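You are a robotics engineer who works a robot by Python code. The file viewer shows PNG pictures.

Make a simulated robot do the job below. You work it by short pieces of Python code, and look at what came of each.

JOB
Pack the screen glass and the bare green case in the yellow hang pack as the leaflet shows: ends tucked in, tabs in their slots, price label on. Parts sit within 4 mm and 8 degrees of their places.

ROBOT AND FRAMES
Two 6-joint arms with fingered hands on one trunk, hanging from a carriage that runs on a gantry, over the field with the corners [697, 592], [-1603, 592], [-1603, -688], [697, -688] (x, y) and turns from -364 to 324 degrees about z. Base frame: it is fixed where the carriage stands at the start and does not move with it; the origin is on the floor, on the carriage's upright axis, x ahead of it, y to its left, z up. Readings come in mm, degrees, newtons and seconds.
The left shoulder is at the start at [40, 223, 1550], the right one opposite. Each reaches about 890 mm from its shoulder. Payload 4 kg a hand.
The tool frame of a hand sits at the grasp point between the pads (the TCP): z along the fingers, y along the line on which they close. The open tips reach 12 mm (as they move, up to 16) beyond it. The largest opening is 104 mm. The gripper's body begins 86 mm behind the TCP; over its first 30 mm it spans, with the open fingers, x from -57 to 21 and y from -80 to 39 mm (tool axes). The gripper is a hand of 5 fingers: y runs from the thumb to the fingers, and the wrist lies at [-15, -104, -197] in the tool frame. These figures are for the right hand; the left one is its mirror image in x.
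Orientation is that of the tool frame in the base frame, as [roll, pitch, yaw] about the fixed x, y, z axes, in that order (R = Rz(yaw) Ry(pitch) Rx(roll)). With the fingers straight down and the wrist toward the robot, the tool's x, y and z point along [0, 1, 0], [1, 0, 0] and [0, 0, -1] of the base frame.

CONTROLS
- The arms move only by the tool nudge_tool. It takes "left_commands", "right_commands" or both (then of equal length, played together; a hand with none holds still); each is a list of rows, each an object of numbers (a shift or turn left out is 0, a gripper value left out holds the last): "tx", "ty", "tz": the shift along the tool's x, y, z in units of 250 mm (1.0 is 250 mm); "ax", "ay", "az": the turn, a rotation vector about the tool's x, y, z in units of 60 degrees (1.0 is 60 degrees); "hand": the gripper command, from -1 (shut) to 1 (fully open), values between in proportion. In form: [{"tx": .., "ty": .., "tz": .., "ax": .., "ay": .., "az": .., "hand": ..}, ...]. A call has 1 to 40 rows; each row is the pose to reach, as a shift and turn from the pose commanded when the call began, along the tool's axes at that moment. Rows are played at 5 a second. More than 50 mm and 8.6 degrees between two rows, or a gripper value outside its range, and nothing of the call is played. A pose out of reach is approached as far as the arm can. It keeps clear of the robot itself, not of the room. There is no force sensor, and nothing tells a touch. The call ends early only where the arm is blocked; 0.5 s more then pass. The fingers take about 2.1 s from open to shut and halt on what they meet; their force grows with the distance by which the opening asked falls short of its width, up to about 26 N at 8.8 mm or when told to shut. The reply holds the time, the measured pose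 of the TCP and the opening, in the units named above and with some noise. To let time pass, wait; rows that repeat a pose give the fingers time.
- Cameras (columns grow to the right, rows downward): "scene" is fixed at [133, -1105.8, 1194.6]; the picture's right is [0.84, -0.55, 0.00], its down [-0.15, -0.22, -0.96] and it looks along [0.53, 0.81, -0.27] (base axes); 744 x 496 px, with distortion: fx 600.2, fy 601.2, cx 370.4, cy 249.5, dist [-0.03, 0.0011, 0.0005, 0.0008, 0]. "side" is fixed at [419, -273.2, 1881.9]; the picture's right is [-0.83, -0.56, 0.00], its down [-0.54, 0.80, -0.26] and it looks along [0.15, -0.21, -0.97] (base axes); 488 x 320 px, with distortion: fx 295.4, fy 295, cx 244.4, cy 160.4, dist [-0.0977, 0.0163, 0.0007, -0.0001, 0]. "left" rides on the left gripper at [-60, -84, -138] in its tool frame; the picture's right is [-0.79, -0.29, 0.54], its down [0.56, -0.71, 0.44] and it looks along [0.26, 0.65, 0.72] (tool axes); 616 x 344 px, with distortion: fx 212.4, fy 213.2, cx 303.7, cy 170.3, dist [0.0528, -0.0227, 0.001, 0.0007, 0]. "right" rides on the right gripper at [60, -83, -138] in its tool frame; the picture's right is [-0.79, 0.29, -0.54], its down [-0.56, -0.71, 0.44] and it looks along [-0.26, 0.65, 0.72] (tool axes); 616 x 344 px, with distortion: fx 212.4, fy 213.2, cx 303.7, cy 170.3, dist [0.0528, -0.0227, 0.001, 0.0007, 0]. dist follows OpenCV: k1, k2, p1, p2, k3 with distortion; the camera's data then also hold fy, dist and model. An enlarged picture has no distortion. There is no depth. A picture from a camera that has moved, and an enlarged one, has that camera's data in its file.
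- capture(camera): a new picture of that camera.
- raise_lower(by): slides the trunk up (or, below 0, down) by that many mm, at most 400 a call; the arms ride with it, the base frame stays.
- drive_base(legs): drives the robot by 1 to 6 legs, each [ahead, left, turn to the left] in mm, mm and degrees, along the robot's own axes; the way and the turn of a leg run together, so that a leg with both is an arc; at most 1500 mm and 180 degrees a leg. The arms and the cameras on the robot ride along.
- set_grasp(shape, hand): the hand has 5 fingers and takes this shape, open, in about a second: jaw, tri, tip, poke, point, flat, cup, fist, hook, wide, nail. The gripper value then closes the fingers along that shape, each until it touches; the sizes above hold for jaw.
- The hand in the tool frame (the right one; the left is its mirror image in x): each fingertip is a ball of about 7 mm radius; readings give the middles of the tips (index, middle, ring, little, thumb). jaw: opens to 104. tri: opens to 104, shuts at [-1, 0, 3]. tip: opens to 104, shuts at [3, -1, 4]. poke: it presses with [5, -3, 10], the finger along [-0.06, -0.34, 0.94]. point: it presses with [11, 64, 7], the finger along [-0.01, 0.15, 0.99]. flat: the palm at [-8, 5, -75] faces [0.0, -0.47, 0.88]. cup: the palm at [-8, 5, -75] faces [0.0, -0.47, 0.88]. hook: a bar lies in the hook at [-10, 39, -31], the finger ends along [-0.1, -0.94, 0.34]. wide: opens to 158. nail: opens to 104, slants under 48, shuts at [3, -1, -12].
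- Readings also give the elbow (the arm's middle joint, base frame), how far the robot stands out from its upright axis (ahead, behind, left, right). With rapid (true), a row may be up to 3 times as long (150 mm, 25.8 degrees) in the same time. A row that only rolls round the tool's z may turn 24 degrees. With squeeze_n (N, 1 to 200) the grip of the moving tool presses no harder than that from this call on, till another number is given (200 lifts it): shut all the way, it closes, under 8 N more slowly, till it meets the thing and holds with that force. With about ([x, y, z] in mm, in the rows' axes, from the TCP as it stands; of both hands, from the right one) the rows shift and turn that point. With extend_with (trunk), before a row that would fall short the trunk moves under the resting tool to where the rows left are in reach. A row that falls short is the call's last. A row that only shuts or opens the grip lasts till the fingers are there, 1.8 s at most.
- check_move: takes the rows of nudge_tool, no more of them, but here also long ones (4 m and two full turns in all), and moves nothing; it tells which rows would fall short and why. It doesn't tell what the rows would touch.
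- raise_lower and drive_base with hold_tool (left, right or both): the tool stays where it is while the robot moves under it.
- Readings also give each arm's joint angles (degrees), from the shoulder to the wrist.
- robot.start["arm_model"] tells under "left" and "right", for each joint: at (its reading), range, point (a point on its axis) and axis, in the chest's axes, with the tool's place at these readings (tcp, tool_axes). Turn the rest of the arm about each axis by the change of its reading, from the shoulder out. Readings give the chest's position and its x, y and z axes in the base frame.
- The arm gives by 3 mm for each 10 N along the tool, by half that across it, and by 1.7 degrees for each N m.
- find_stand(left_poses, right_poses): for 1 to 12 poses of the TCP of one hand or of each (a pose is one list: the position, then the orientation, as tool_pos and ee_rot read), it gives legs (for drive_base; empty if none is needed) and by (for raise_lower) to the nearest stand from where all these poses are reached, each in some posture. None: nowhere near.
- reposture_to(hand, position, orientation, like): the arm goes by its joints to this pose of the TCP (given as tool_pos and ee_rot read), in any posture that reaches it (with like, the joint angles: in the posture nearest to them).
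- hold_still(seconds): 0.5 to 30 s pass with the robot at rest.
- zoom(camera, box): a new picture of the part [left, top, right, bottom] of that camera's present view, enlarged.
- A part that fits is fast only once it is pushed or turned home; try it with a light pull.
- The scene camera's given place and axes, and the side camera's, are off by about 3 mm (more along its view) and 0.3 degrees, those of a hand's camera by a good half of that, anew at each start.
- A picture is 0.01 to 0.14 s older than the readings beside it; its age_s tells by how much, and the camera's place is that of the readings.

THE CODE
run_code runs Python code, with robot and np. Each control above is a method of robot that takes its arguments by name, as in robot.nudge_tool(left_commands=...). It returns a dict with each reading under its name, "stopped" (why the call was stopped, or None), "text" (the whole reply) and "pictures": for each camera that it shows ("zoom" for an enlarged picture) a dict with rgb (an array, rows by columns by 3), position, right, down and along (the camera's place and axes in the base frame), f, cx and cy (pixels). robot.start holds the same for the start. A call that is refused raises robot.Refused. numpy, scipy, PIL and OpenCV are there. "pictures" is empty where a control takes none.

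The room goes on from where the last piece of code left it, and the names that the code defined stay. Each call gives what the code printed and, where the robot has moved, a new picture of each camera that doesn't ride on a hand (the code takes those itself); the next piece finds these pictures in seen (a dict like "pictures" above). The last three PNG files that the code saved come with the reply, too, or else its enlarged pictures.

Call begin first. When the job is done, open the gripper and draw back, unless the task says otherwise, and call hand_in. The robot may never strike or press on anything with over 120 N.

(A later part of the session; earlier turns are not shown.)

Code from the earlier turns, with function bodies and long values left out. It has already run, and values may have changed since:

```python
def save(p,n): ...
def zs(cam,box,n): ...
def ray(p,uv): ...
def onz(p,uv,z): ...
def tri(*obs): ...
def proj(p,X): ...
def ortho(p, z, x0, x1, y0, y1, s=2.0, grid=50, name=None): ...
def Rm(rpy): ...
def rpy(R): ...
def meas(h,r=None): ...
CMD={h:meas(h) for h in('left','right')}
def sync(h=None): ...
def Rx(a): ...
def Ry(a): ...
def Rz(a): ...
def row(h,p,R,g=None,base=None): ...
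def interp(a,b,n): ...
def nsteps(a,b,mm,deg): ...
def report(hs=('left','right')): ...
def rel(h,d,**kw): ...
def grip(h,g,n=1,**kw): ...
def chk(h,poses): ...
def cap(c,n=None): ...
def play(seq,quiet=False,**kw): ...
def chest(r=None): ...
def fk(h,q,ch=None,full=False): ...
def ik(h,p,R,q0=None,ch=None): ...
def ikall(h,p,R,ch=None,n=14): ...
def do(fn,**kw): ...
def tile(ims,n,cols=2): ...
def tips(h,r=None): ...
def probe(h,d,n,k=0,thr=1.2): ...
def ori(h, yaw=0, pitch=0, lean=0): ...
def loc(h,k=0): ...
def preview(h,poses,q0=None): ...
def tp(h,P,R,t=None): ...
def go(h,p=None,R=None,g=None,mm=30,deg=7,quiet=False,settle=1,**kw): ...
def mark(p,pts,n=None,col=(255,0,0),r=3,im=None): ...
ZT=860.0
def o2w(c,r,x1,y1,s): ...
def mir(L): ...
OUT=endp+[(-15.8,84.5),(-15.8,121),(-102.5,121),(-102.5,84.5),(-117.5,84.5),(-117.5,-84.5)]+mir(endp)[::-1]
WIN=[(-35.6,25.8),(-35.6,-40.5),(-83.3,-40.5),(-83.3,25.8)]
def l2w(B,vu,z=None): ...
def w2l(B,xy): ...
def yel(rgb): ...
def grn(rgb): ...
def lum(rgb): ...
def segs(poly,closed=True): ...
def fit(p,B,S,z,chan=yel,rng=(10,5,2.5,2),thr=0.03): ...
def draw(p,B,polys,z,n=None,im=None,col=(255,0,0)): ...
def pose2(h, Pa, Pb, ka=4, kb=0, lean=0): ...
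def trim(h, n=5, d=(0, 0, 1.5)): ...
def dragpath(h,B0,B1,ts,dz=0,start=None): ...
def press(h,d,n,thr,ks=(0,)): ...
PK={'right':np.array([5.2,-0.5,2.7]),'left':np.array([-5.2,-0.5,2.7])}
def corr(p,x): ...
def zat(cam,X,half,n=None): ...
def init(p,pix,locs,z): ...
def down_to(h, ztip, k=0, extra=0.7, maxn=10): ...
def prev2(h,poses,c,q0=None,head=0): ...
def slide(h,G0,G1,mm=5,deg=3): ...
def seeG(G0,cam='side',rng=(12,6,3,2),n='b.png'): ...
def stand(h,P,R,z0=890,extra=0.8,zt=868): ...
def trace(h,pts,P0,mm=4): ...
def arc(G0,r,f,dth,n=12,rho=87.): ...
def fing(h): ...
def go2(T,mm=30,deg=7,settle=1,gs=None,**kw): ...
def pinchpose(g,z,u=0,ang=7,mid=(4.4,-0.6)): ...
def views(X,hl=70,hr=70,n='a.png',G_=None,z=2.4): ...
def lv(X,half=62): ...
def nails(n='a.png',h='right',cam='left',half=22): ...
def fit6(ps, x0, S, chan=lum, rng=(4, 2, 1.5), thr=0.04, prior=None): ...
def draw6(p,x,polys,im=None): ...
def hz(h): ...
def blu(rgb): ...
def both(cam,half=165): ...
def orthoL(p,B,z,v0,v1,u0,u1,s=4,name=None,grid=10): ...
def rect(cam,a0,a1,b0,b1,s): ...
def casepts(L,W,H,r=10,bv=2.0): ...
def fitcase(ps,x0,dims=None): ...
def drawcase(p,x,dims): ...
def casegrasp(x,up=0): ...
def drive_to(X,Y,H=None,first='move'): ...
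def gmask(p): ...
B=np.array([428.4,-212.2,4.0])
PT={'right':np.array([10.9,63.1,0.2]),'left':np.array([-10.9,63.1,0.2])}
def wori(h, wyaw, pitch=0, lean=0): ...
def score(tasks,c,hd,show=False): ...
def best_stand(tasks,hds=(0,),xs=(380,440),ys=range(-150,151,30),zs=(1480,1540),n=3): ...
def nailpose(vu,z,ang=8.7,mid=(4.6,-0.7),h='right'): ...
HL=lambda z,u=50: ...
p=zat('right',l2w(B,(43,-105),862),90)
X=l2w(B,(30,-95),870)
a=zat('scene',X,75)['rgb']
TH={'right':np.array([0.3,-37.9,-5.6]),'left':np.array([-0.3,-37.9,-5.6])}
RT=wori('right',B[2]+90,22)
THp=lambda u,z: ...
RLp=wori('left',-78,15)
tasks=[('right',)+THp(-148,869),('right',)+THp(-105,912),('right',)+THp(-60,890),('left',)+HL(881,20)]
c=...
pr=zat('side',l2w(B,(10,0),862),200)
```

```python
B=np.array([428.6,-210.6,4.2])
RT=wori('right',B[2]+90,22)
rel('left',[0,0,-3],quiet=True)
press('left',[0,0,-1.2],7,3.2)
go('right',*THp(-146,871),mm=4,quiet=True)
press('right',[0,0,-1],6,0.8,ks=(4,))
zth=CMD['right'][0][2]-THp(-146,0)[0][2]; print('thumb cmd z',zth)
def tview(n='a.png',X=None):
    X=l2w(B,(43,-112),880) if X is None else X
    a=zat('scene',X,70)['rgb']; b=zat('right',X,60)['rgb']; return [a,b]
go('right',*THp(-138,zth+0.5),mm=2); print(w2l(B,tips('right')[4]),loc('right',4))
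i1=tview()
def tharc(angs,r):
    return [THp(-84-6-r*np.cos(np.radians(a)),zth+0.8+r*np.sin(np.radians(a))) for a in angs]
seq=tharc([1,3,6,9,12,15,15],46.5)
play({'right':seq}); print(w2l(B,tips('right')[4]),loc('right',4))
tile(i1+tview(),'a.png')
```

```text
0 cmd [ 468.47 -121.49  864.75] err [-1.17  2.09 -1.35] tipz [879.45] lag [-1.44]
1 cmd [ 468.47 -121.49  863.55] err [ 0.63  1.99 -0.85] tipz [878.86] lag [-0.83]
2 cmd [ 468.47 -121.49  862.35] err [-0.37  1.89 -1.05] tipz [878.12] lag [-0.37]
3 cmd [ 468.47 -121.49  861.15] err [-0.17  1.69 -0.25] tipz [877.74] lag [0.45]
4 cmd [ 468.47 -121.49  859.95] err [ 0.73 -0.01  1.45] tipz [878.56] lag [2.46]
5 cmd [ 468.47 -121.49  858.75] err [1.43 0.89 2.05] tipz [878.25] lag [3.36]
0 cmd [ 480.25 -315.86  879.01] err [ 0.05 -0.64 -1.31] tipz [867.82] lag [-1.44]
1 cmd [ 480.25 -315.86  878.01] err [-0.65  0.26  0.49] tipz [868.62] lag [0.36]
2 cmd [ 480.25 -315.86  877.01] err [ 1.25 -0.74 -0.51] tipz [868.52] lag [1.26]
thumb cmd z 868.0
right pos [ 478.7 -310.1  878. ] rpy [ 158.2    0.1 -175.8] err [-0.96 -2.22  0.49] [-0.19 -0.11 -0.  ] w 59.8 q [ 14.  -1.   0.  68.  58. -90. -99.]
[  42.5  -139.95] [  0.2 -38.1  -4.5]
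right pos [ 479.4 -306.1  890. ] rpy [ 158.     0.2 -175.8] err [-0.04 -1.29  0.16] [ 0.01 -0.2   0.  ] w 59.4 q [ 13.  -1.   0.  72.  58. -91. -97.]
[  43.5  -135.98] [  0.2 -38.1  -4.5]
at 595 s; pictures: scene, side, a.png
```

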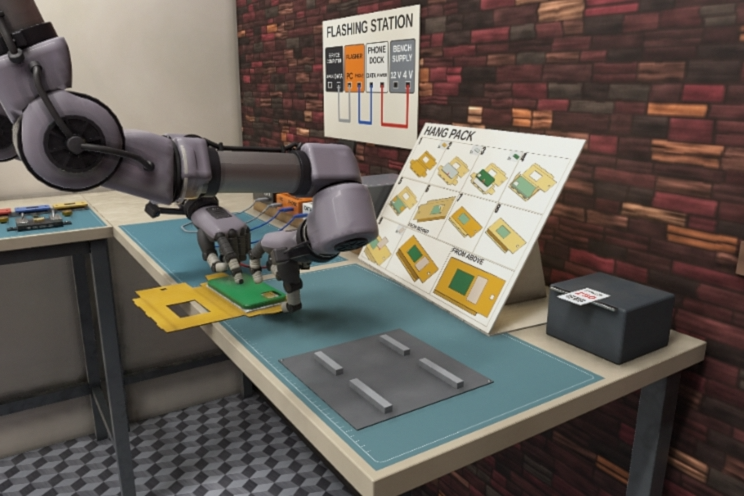

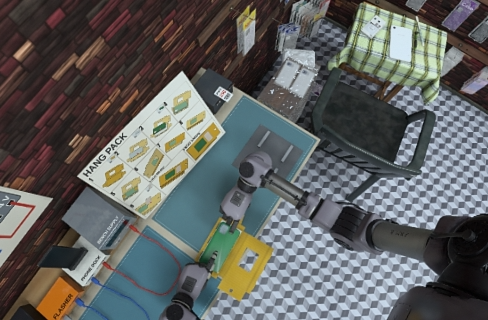

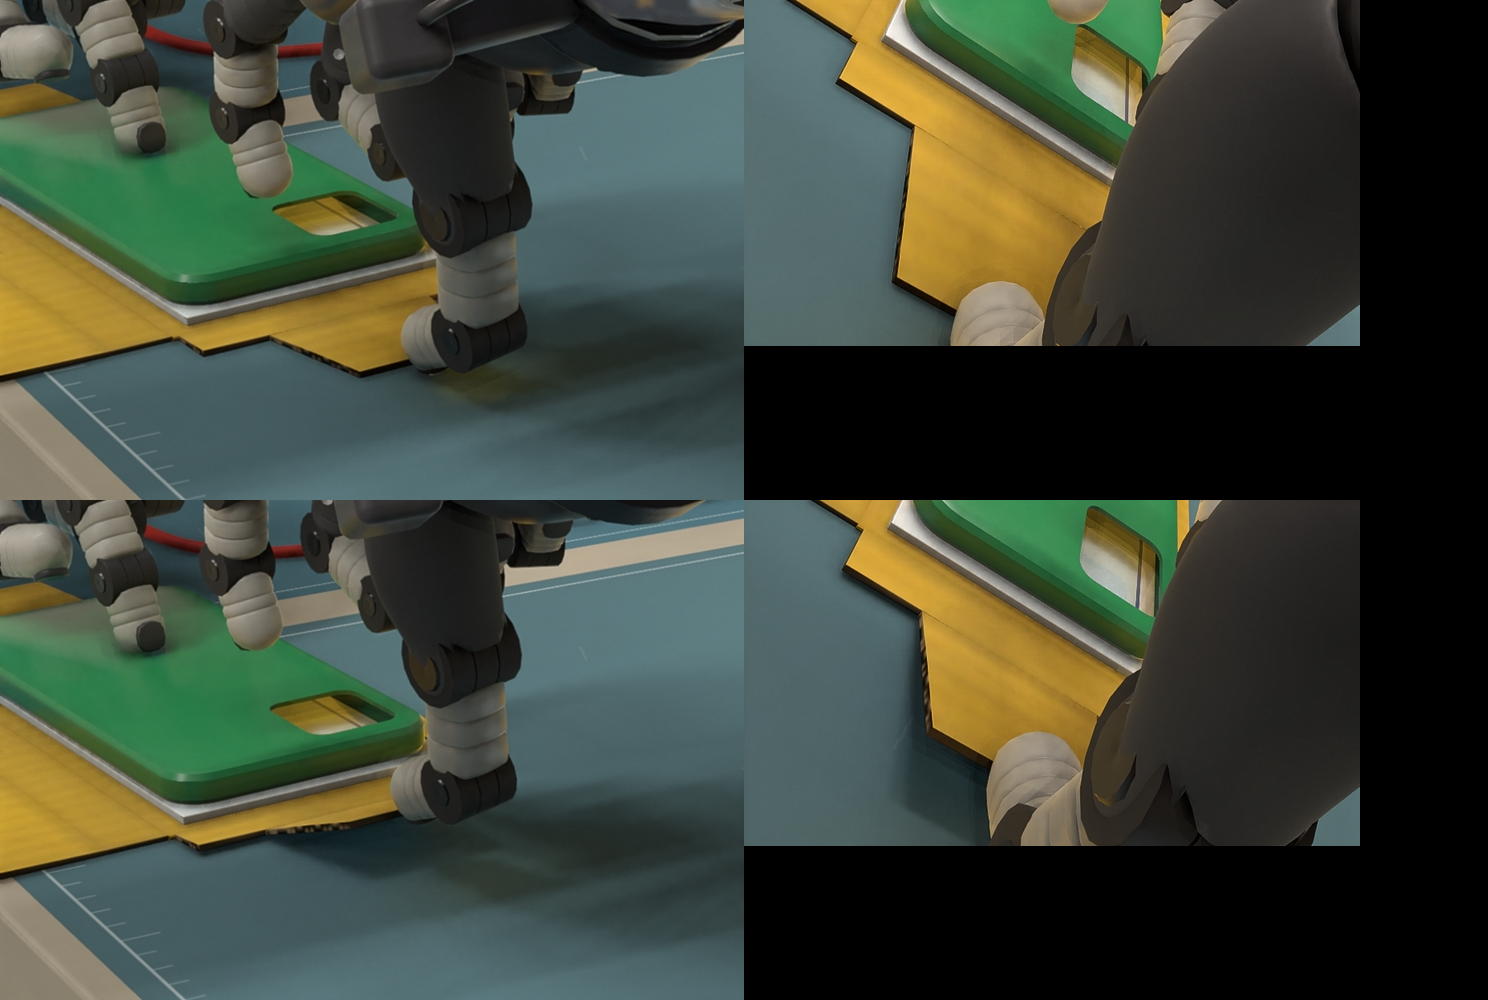

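```python
def tharc(angs):
    return [THp(-90-(46.5-2.7*(a/60)**2)*np.cos(np.radians(a)),zth+0.8+(46.5-2.7*(a/60)**2)*np.sin(np.radians(a))) for a in angs]
play({'right':tharc([19,23,27,31,35,35])}); print(w2l(B,tips('right')[4]),loc('right',4))
i1=tview()
play({'right':tharc([39,43,47,51,55,55])}); print(w2l(B,tips('right')[4]),loc('right',4))
tile(i1+tview(),'a.png')
```

```text
right pos [ 478.  -298.7  903. ] rpy [ 158.     0.2 -175.6] err [-0.88 -1.45 -0.95] [ 0.01 -0.2   0.2 ] w 59.5 q [ 12.  -2.   0.  76.  57. -92. -94.]
[  43.47 -127.47] [ -0.5 -37.   -4.5]
right pos [ 475.5 -285.8  914. ] rpy [ 157.9    0.1 -175.8] err [-2.5  -0.49 -0.04] [ 0.11 -0.09  0.  ] w 59.4 q [ 11.  -4.   0.  78.  56. -93. -92.]
[  41.78 -114.41] [ -0.5 -37.   -4.5]
at 598 s; pictures: scene, side, a.png
```

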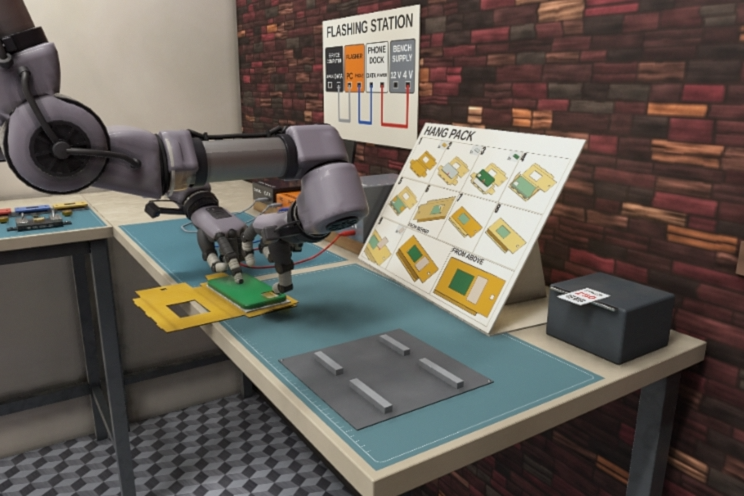

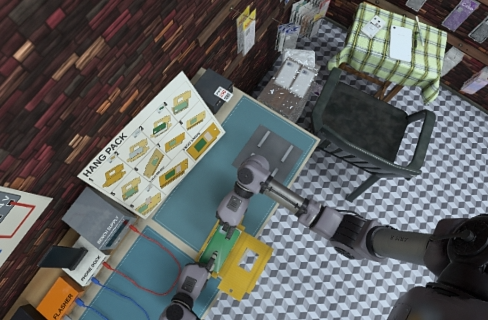

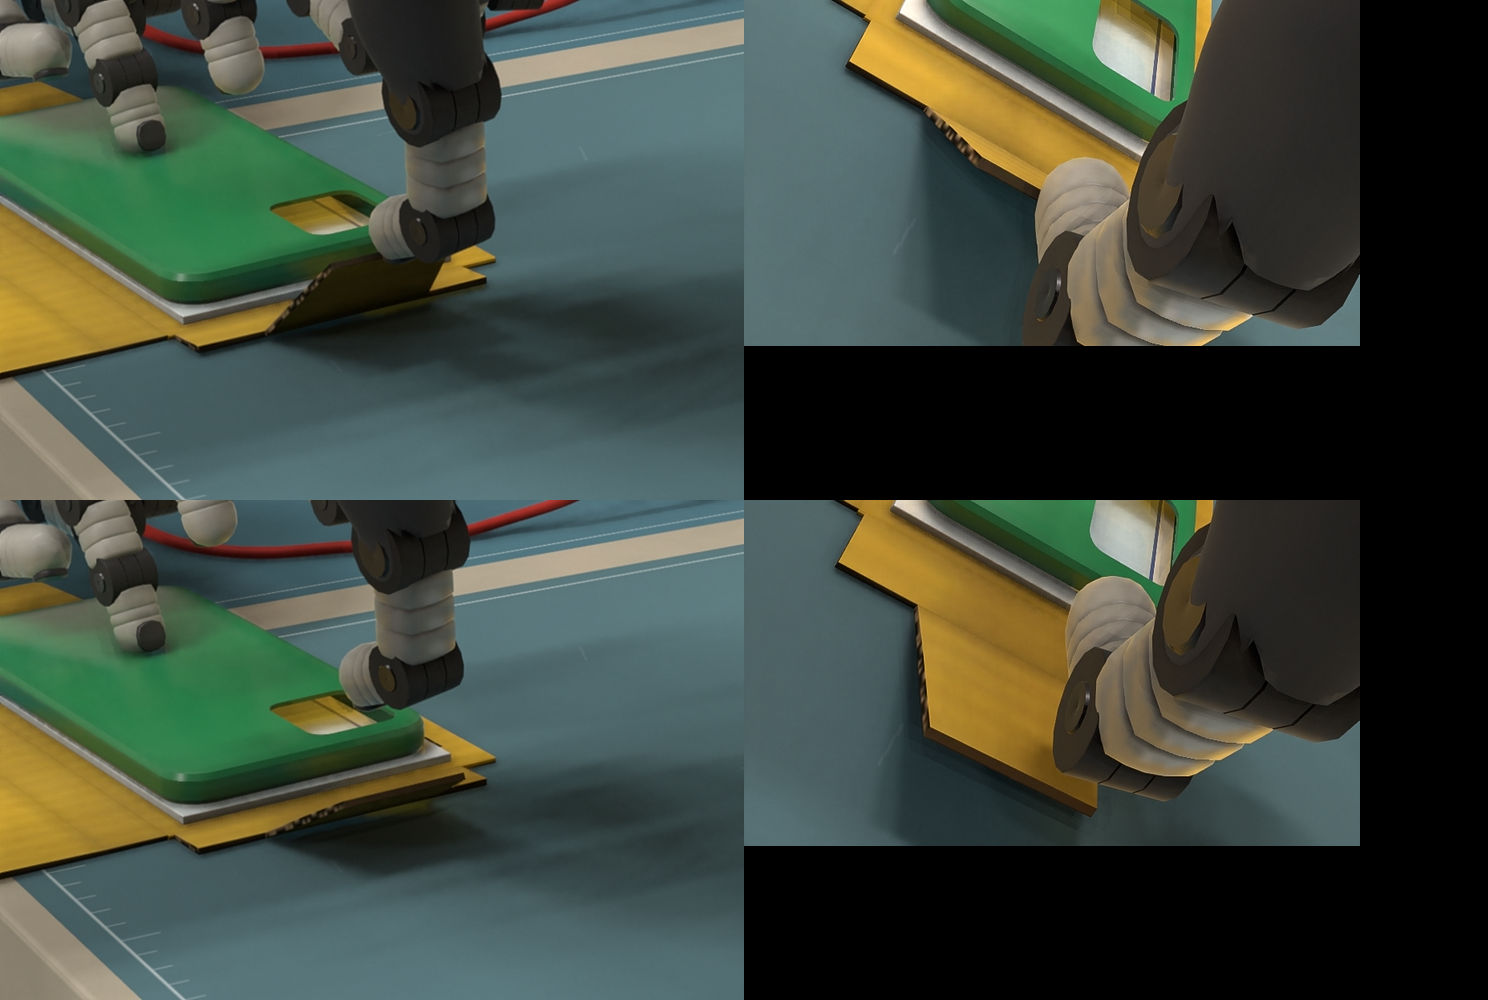

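```python
print(tips('left')[0],meas('left')[0]-CMD['left'][0])
rel('left',[0,0,-1.5])
go('right',*THp(-150,915),mm=12,quiet=True); go('right',*THp(-150,zth+1.0),mm=10,quiet=True)
def thpath(pts,mm=2.5,h='right'):
    seq=[];cur=CMD[h]
    for u,z in pts:
        b=THp(u,zth+z-8.3); seq+=interp(cur,b,nsteps(cur,b,mm,5)); cur=b
    play({h:seq+[seq[-1]]}); print('thumb',w2l(B,tips(h)[4]),tips(h)[4,2]-ZT,loc(h,4))
thpath([(-128,9.3),(-116,9.8)])
i1=tview()
thpath([(-108,11.5),(-104,12)])
tile(i1+tview(),'a.png')
```

```text
[ 470.63 -182.02  878.74] [1.03 1.39 2.35]
left pos [ 471.2 -121.   860.5] rpy [164.1   0.   12. ] err [2.73 0.49 3.25] [-0.88 -0.19 -0.  ] w 95.9 q [  4.  -0.   0.  81.  53. -77. -87.]
right pos [ 476.6 -286.4  879.5] rpy [ 158.1    0.1 -175.8] err [-1.45 -0.46  0.99] [-0.09 -0.11 -0.  ] w 60.4 q [ 14.  -3.   0.  68.  56. -89. -98.]
thumb [  41.44 -116.31] 9.611141362619378 [  0.9 -38.2  -4.7]
right pos [ 477.  -274.3  880.5] rpy [ 158.     0.1 -175.7] err [-0.17 -0.33 -0.21] [ 0.01 -0.1   0.1 ] w 59.8 q [ 14.  -5.   0.  69.  54. -89. -98.]
thumb [  43.79 -105.63] 11.28599484689289 [ -0.1 -39.2  -5.9]
at 606 s; pictures: scene, side, a.png
```

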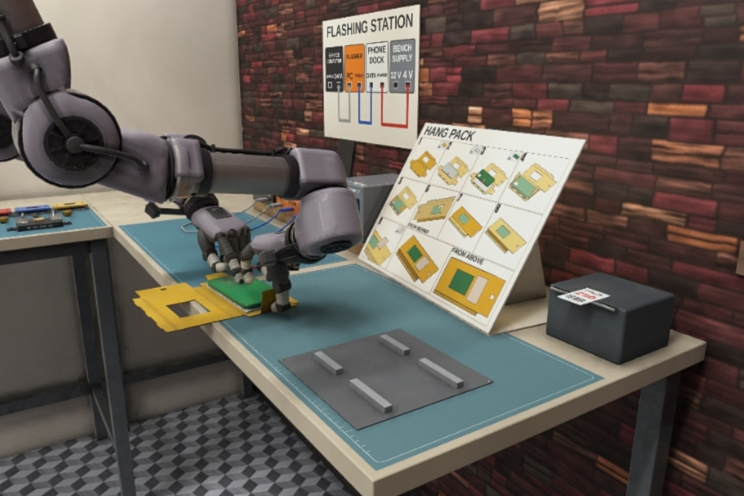

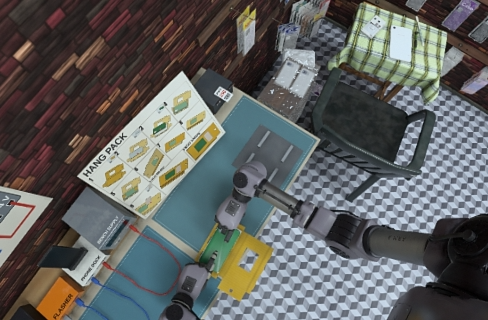

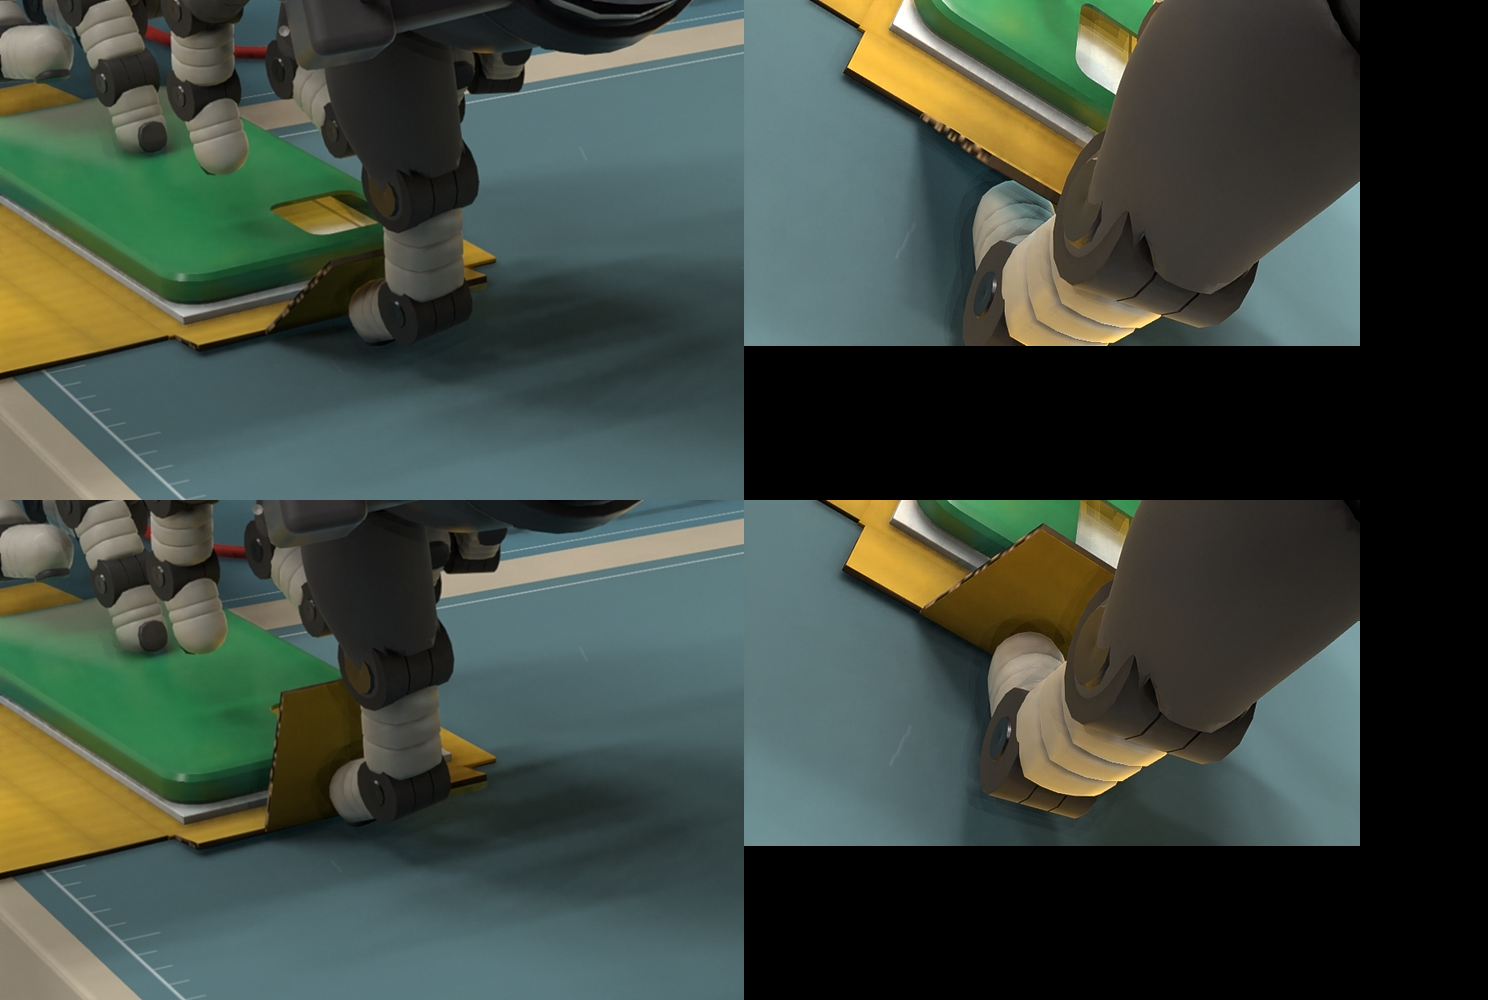

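```python
thpath([(-135,12)],mm=5)
rel('right',[0,-10,50],mm=12,quiet=True)
rel('left',[0,0,20],mm=5,quiet=True)
do('set_grasp',shape='tip',hand='right'); grip('right',-0.5,n=2,quiet=True); fing('right')
def checkcontent(cam='side',n='b.png',S=None):
    p=zat(cam,l2w(B,(20,0),863),170)
    S=S or [((96,-84),(96,84)),((-117.5,84),(-117.5,-84)),((-117.5,-83.5),(0,-83.5)),((-15.8,121),(-102.5,121)),((-15.8,86),(-15.8,121))]+segs(WIN)
    b=fit(p,B,S,862,rng=(4,2.5,2)); orthoL(p,b,865,-25,105,-125,125,s=4,name=n); return b
go('left',CMD['left'][0]+[0,90,30],quiet=True)
Bn=checkcontent()
zat('scene',l2w(B,(43,-100),880),70,'a.png')
```

```text
right pos [ 479.2 -306.1  879.5] rpy [ 157.9    0.1 -175.7] err [-0.24 -1.21 -1.21] [ 0.11 -0.09  0.1 ] w 59.7 q [ 14.  -1.   0.  69.  58. -90. -98.]
thumb [  43.75 -135.04] 10.027403185841422 [ -0.2 -37.   -4.8]
right w 25.9 [[6.7, 18.5, 4.3], [-9.8, -4.9, -47.4], [0.1, -21.4, 2.8]]
fit [ 428.55 -209.97    3.95] n 257 of 310 med 0.21
at 615 s; pictures: scene, side, b.png, a.png
```

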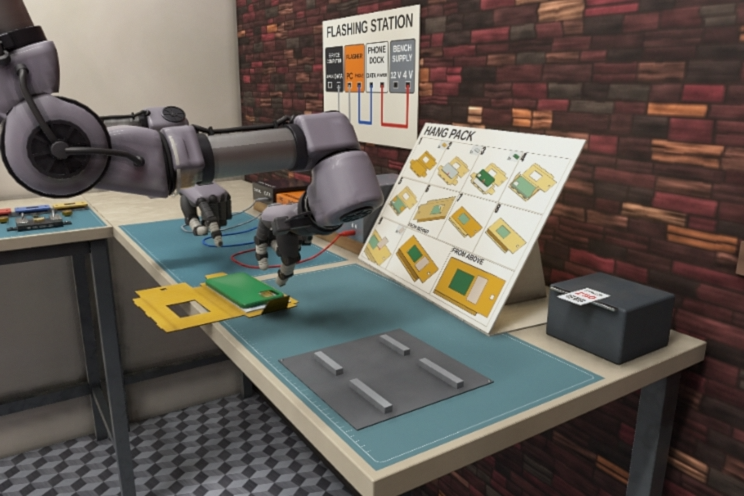

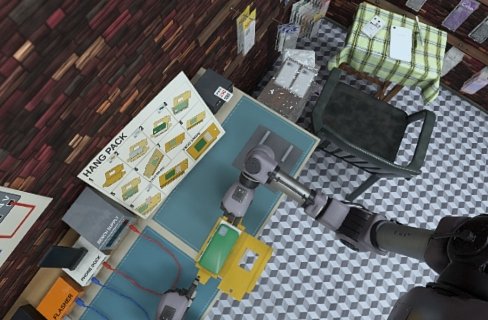

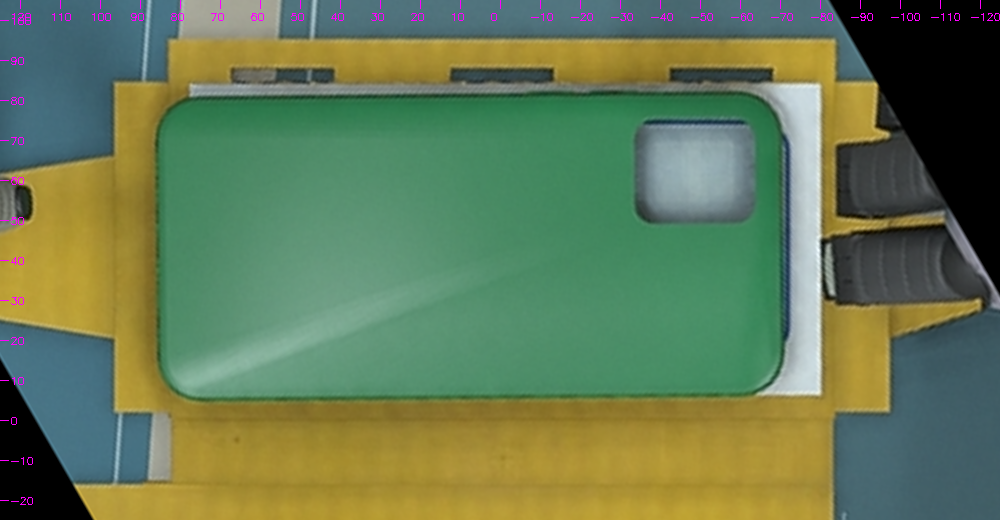

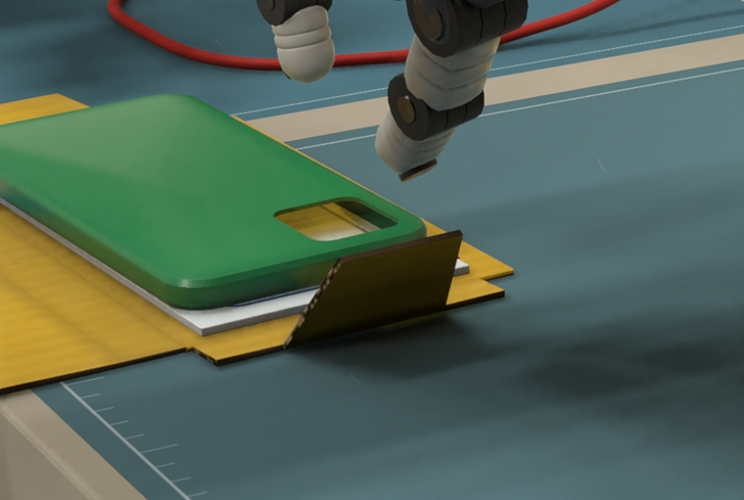

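```python
import inspect
print(report())
print(B,PK,PT,TH)
```

```text
left pos [469.6 -30.  907.5] rpy [165.2   0.2  12. ] err [1.13 1.49 0.25] [ 0.15  0.24 -0.  ] w 96.0 q [  2.  13.   0.  90.  64. -82. -81.]
right pos [ 477.6 -314.5  930.4] rpy [ 157.9    0.1 -175.7] err [-1.84  0.39 -0.31] [ 0.11 -0.09  0.1 ] w 25.8 q [ 11.   0.   0.  82.  60. -96. -90.]
None
[ 428.6 -210.6    4.2] {'right': array([ 5.2, -0.5,  2.7]), 'left': array([-5.2, -0.5,  2.7])} {'right': array([10.9, 63.1,  0.2]), 'left': array([-11.5,  64. ,  -0.5])} {'right': array([  0.3, -37.9,  -5.6]), 'left': array([ -0.3, -37.9,  -5.6])}
at 615 s; pictures: none, as the robot has not moved
```

```python
b=checkcontent('side'); print(b)
p=zat('scene',l2w(B,(20,0),870),170,'a.png')
tile([cap('left')['rgb'],cap('right')['rgb']],'c.png',1)
```

```text
fit [ 428.56 -209.97    3.96] n 257 of 310 med 0.21
[ 428.56 -209.97    3.96]
at 615 s; pictures: b.png, a.png, c.png
```

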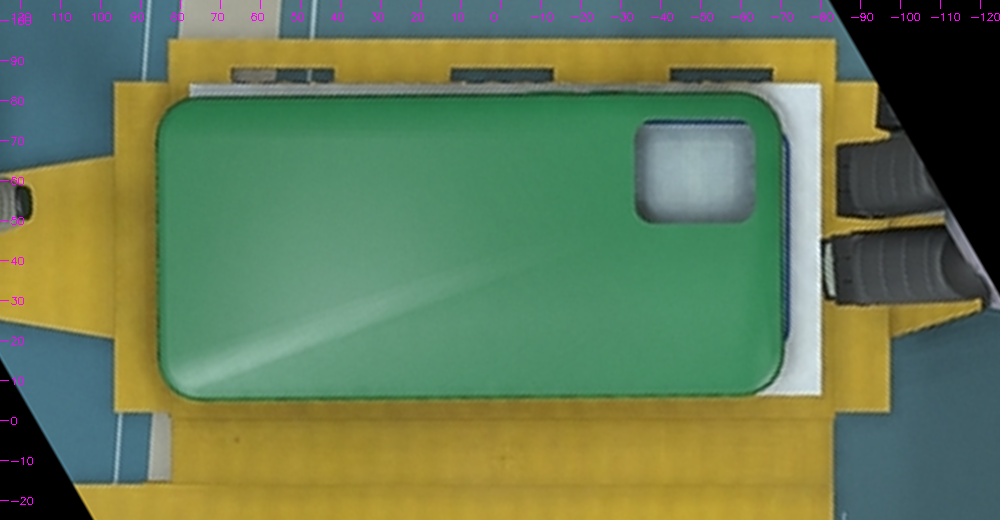

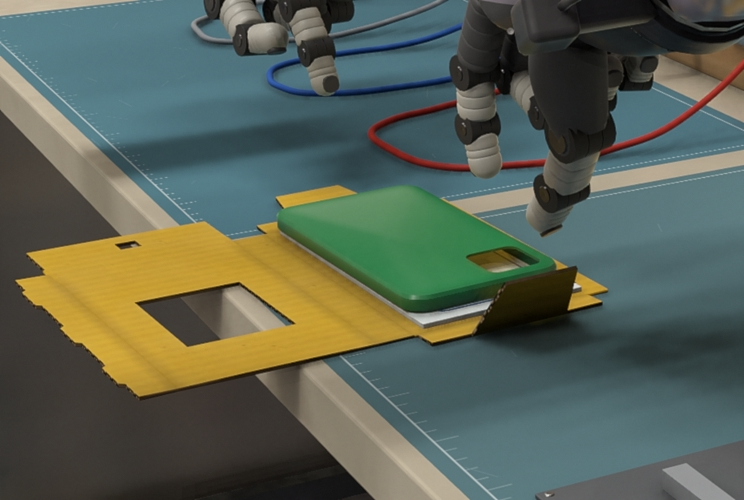

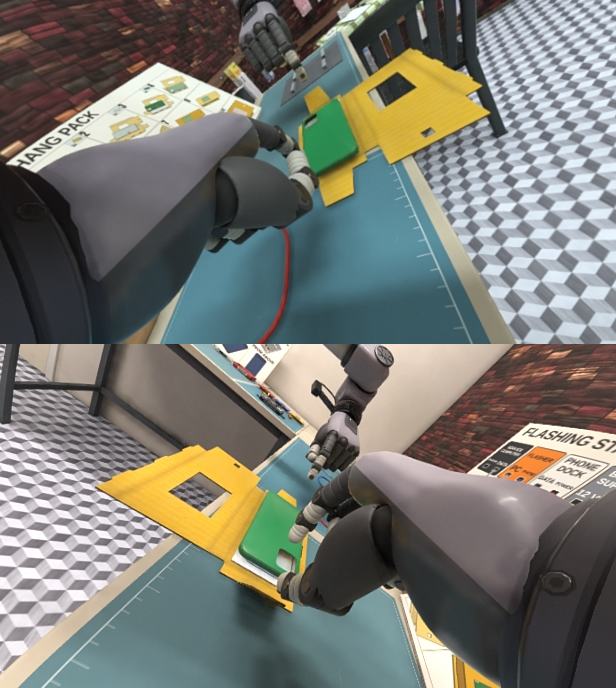

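```python
B=np.array([428.56,-209.97,3.97])
do(robot.set_grasp,shape='poke',hand='left')
RLk=wori('left',-80,20)
PKL=lambda v,u,z,R=None: tp('left',l2w(B,(v,u),z),RLk if R is None else R,PK['left'])
chk('left',[PKL(43.5,102,900),PKL(43.5,102,873),PKL(43.5,86,873),PKL(43.5,20,900),PKL(43.5,20,878),PKL(43.5,0,878)])
go('left',*PKL(43.5,102,900))
trim('left',6)
go('left',*PKL(43.5,102,873.5),mm=8)
print(loc('left',0),w2l(B,tips('left')[0]),tips('left')[:,2])
p=zat('scene',l2w(B,(43,80),875),70,'a.png')
```

```text
Traceback (most recent call last):
  File "code113", line 2, in <module>
    do(robot.set_grasp,shape='poke',hand='left')
    ~~^^^^^^^^^^^^^^^^^^^^^^^^^^^^^^^^^^^^^^^^^^
  File "code9", line 3, in do
    r=getattr(robot,fn)(**kw); ST['last']=r
      ~~~~~~~^^^^^^^^^^
TypeError: attribute name must be string, not 'function'
at 615 s; pictures: none, as the robot has not moved
```

```python
do('set_grasp',shape='poke',hand='left')
RLk=wori('left',-80,20)
PKL=lambda v,u,z,R=None: tp('left',l2w(B,(v,u),z),RLk if R is None else R,PK['left'])
chk('left',[PKL(43.5,102,900),PKL(43.5,102,873),PKL(43.5,86,873),PKL(43.5,20,900),PKL(43.5,20,878),PKL(43.5,0,878)])
go('left',*PKL(43.5,102,900))
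trim('left',6)
go('left',*PKL(43.5,102,873.5),mm=8)
print(loc('left',0),w2l(B,tips('left')[0]),tips('left')[:,2])
p=zat('scene',l2w(B,(43,80),875),70,'a.png')
```

```text
every row is in reach
left fingertips at the last pose, as now bent (base frame): [[473.0, -212.0, 877.0], [484.0, -184.0, 919.0], [499.0, -176.0, 924.0], [514.0, -169.0, 929.0], [466.0, -194.0, 916.0]]
left pos [ 469.9 -103.   903.4] rpy [160.1   0.2  10.2] err [-0.04  0.85  0.69] [0.06 0.21 0.2 ] w 0.0 q [  3.   4.   0.  88.  61. -82. -84.]
trim left [ 0.83  0.59 -0.09] sd [0.6  0.6  0.61] [0.06 0.21 0.2 ]
left pos [ 469.4 -104.4  874.6] rpy [160.    0.    9.9] err [-0.54 -0.55 -1.61] [-0.  -0.  -0.1] w 0.0 q [  4.   4.   0.  81.  62. -80. -89.]
[-5.1  0.3  3.5] [ 43.13 100.49] [871.41 917.67 923.07 929.66 911.54]
at 623 s; pictures: scene, side, a.png
```

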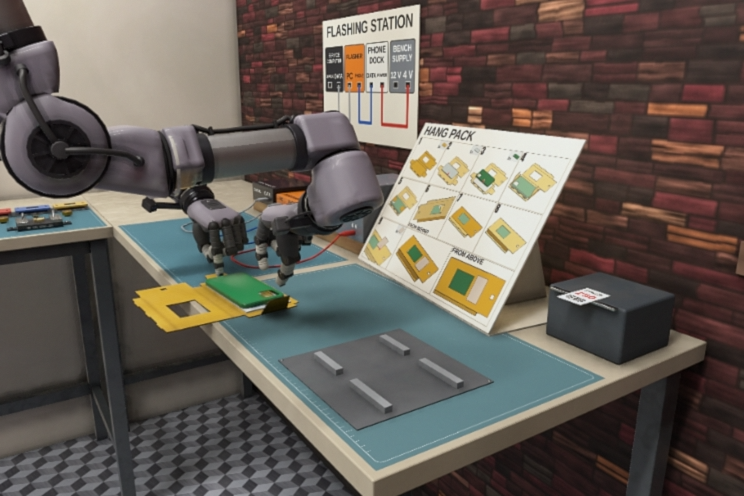

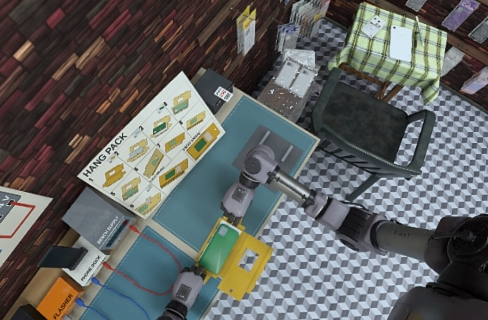

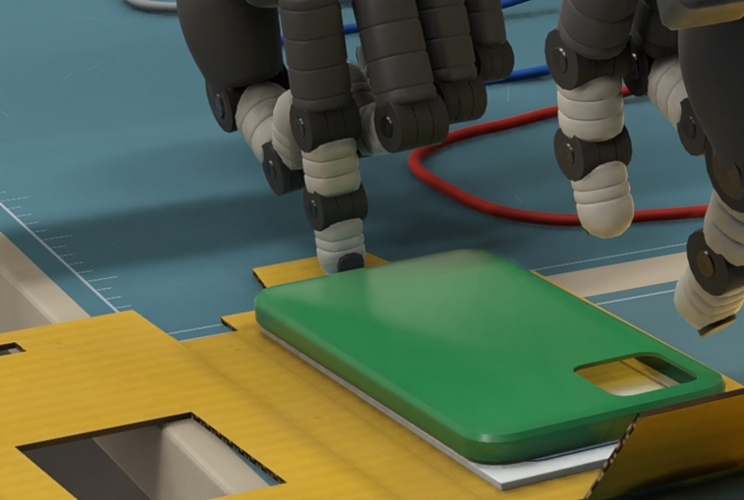

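```python
go('left',*PKL(43.5,88.5,874),mm=2.5)
print(w2l(B,tips('left')[0]),tips('left')[0,2])
def ortho2(cam='side',n='b.png',z=873):
    p=zat(cam,l2w(B,(43,0),863),130); orthoL(p,B,z,-25,105,-125,125,s=4,name=n); return p
p=ortho2()
```

```text
left pos [ 470.6 -118.2  875.5] rpy [160.1   0.    9.9] err [-0.27 -0.88 -1.21] [ 0.1   0.02 -0.1 ] w 0.0 q [  4.   2.   0.  81.  60. -79. -88.]
[43.37 86.65] 872.3111054205275
at 624 s; pictures: scene, side, b.png
```

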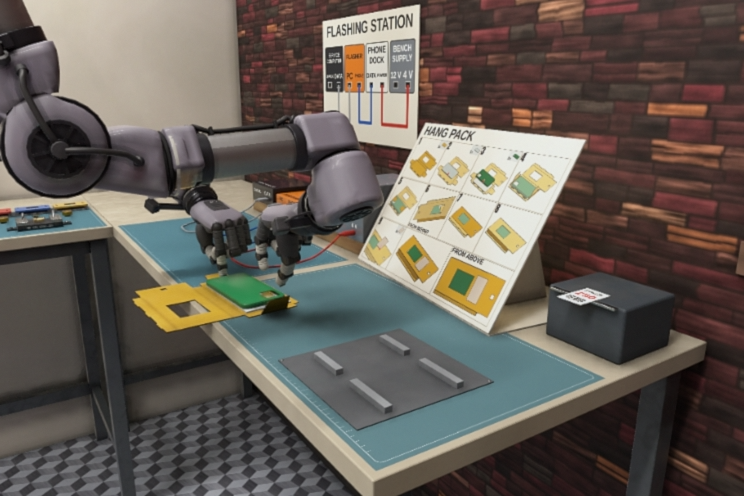

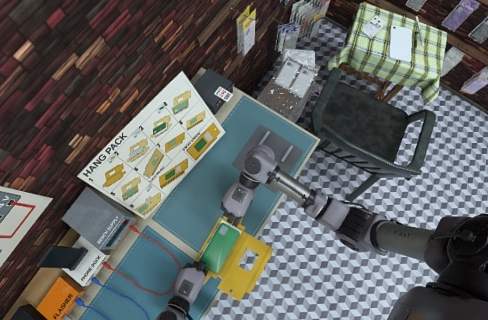

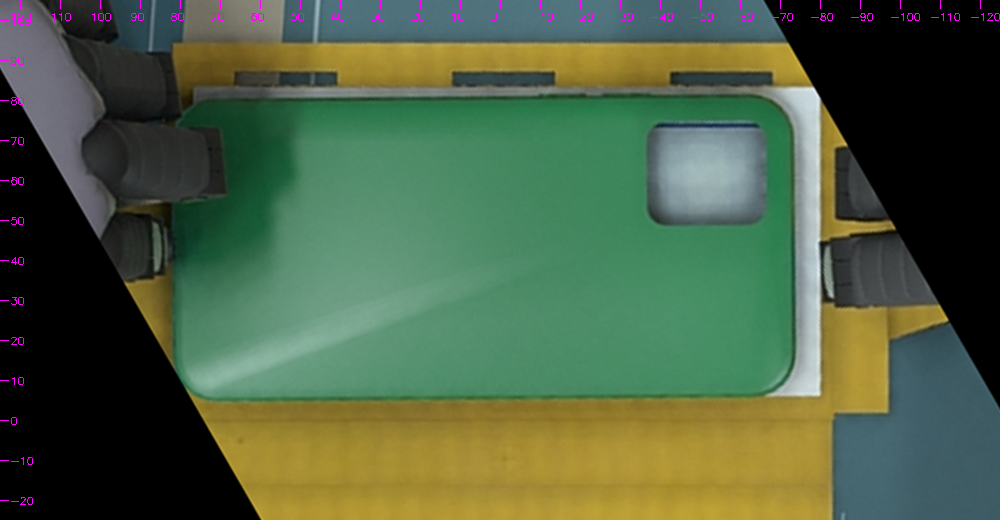

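```python
go('left',*PKL(43.5,84.4,874),mm=2)
go('left',*PKL(43.5,92,875),mm=3,quiet=True)
go('left',*PKL(43.5,110,905),quiet=True)
p=ortho2()
```

```text
left pos [ 470.4 -119.6  875.3] rpy [159.9  -0.1   9.9] err [-0.75  1.81 -1.41] [-0.08 -0.12 -0.1 ] w 0.0 q [  4.   2.   0.  81.  59. -79. -88.]
at 627 s; pictures: scene, side, b.png
```

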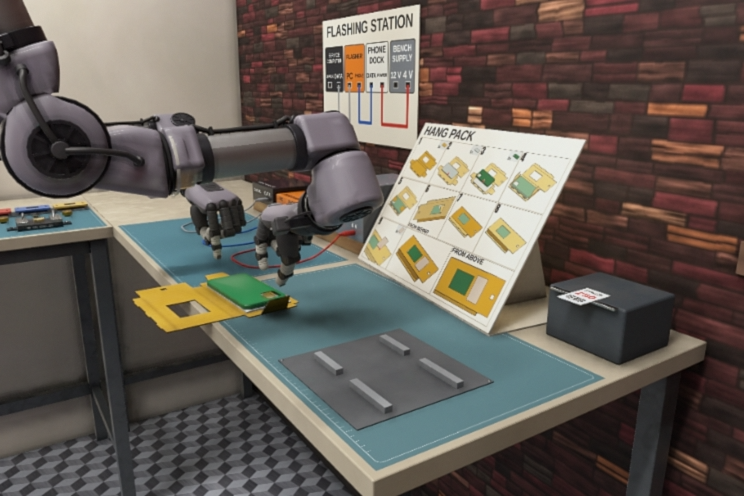

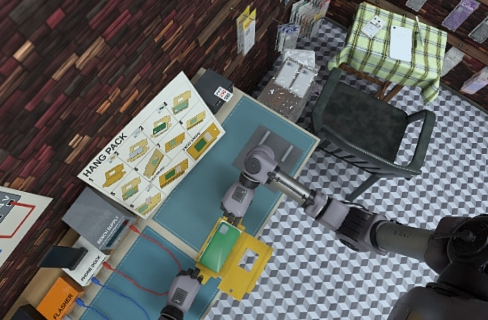

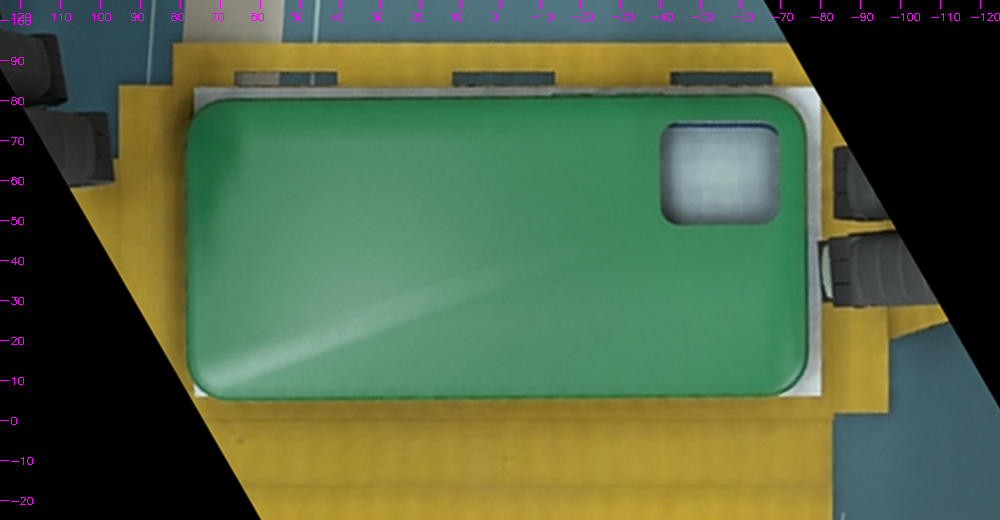

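```python
go('left',*PKL(43.5,15,900),quiet=True)
go('left',*PKL(43.5,15,886),mm=7)
for z in [884,882.5,881,879.5,878]:
    go('left',*PKL(43.5,15,z),quiet=True)
    t=tips('left')[0]; print(z,'tip',w2l(B,t),round(t[2],1),'loc',loc('left',0),'err',meas('left')[0]-CMD['left'][0])
p=zat('scene',l2w(B,(43,-30),875),110,'a.png')
```

```text
left pos [ 475.1 -188.5  887.5] rpy [160.    0.1   9.9] err [-0.86  2.14 -1.21] [-0.02  0.1  -0.1 ] w 0.0 q [  5.  -8.   0.  83.  49. -79. -86.]
884 tip [44.23 16.05] 883.4 loc [-4.6 -1.2  3.3] err [0.14 0.54 0.19]
882.5 tip [43.49 15.6 ] 881.2 loc [-4.6 -1.2  3.3] err [-0.56  0.04 -0.51]
881 tip [45.08 15.39] 880.4 loc [-4.6 -1.2  3.3] err [ 1.04 -0.06  0.19]
879.5 tip [45.29 15.48] 880.3 loc [-4.6 -1.2  3.3] err [1.24 0.04 1.59]
878 tip [45.35 14.97] 880.3 loc [-4.6 -1.2  3.3] err [ 1.34 -0.46  3.09]
at 632 s; pictures: scene, side, a.png
```

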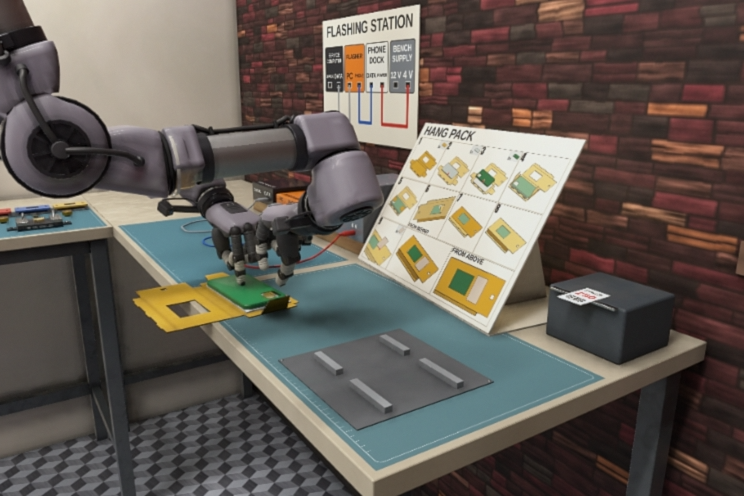

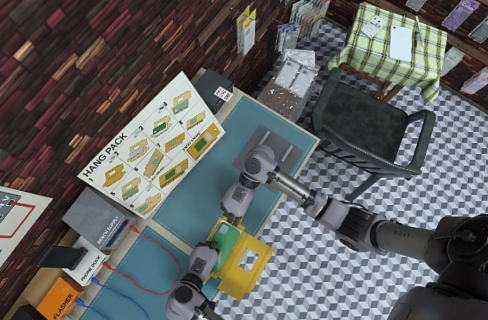

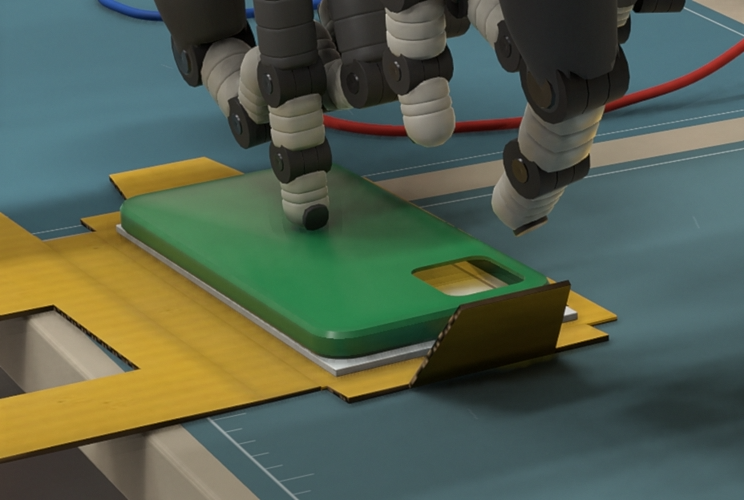

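```python
go('left',*PKL(43.5,15,876.5))
def onv(p,px,v):
    # ray of a pixel with the plane v = const; gives (u, z above mat)
    o=np.array(p['position'],float); X=onz(p,px,0.0) if False else None
    d=np.array(ray(p,px),float)
    if d.ndim==2: d=d[1]
    a=np.radians(B[2]); n=np.array([np.cos(a),np.sin(a),0]); t=(v-(o[:2]-B[:2])@n[:2])/(d@n); X=o+t*d
    return np.array([w2l(B,X)[1],X[2]-ZT])
for px,v in [((460,307),26.5),((570,282),60.5),((413,386),20.5),((557,351),66.5),((349,402),2),((610,337),85.5)]:
    print(px,v,onv(p,px,v))
print(loc('right',0),loc('right',4),fing('right'))
```

```text
left pos [ 476.2 -189.9  883. ] rpy [159.8   0.2   9.8] err [0.24 0.74 3.79] [-0.23  0.16 -0.2 ] w 0.0 q [  5.  -7.   0.  81.  50. -78. -87.]
(460, 307) 26.5 [-118.06   29.64]
(570, 282) 60.5 [-118.64   29.81]
(413, 386) 20.5 [-99.14   1.93]
(557, 351) 66.5 [-98.67   1.74]
(349, 402) 2 [-96.94   0.85]
(610, 337) 85.5 [-96.1    0.97]
right w 25.8 [[6.7, 18.5, 4.3], [-9.8, -4.9, -47.4], [0.1, -21.4, 2.8]]
[ 6.7 18.5  4.3] [  0.1 -21.4   2.8] None
at 633 s; pictures: scene, side
```

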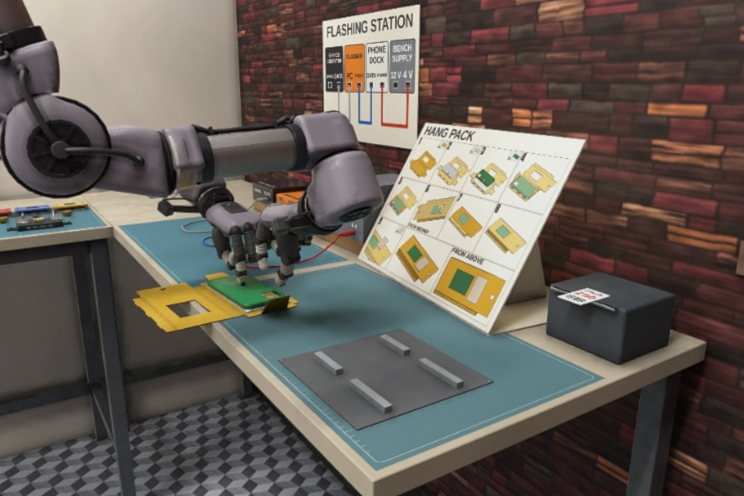

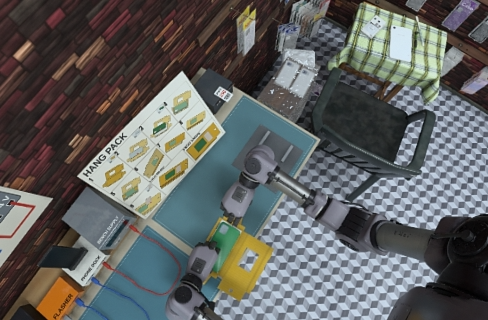

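```python
SH={'right':np.array([3,-1,4.]),'left':np.array([-3,-1,4.])}
def endpose(h,th,phi,d=20,pitch=None,off=(0,0),dyaw=0,lean=0,v=43.5):
    s=-1 if h=='right' else 1
    t,f=np.radians([th,phi])
    uo=84+14*np.cos(t)+d*np.cos(f)+off[0]; z=1+14*np.sin(t)+d*np.sin(f)+off[1]
    R=wori(h,B[2]-s*(90-dyaw),90-phi if pitch is None else pitch,lean)
    return tp(h,l2w(B,(v,s*uo),ZT+z),R,SH[h])
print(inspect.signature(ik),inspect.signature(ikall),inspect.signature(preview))
for th,phi in [(0,62),(30,80),(45,90),(60,100),(75,110),(90,120),(110,130)]:
    r=robot.check_move(right_commands=[row('right',*endpose('right',th,phi))]); print(th,phi,r['text'].split('\n')[0][:250])
preview('right',[endpose('right',th,phi) for th,phi in [(0,62),(30,80),(45,90),(60,100),(75,110),(90,120),(110,130)]])
```

```text
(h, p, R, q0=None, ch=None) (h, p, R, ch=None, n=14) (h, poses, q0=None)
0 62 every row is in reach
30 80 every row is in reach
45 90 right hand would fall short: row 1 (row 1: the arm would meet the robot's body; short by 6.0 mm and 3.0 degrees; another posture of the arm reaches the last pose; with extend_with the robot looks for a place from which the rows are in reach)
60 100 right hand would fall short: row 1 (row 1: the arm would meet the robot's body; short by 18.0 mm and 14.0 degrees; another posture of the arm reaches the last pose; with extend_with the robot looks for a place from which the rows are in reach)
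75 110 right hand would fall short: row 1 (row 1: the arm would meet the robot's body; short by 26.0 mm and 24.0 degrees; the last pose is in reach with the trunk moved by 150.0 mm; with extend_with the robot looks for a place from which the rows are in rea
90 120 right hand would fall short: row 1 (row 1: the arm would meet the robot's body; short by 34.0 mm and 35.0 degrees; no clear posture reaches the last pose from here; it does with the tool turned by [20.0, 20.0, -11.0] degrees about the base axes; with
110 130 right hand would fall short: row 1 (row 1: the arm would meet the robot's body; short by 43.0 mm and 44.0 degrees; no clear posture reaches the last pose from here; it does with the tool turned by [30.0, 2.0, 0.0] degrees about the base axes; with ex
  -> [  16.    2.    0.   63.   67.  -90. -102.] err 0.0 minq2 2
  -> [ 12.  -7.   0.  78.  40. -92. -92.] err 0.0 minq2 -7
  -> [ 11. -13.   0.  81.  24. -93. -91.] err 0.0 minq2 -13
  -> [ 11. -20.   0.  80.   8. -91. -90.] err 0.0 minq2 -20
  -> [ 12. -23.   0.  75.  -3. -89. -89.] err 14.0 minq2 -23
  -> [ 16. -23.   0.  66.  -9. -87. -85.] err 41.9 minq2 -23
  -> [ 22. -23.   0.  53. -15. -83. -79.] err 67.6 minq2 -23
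at 633 s; pictures: scene, side
```

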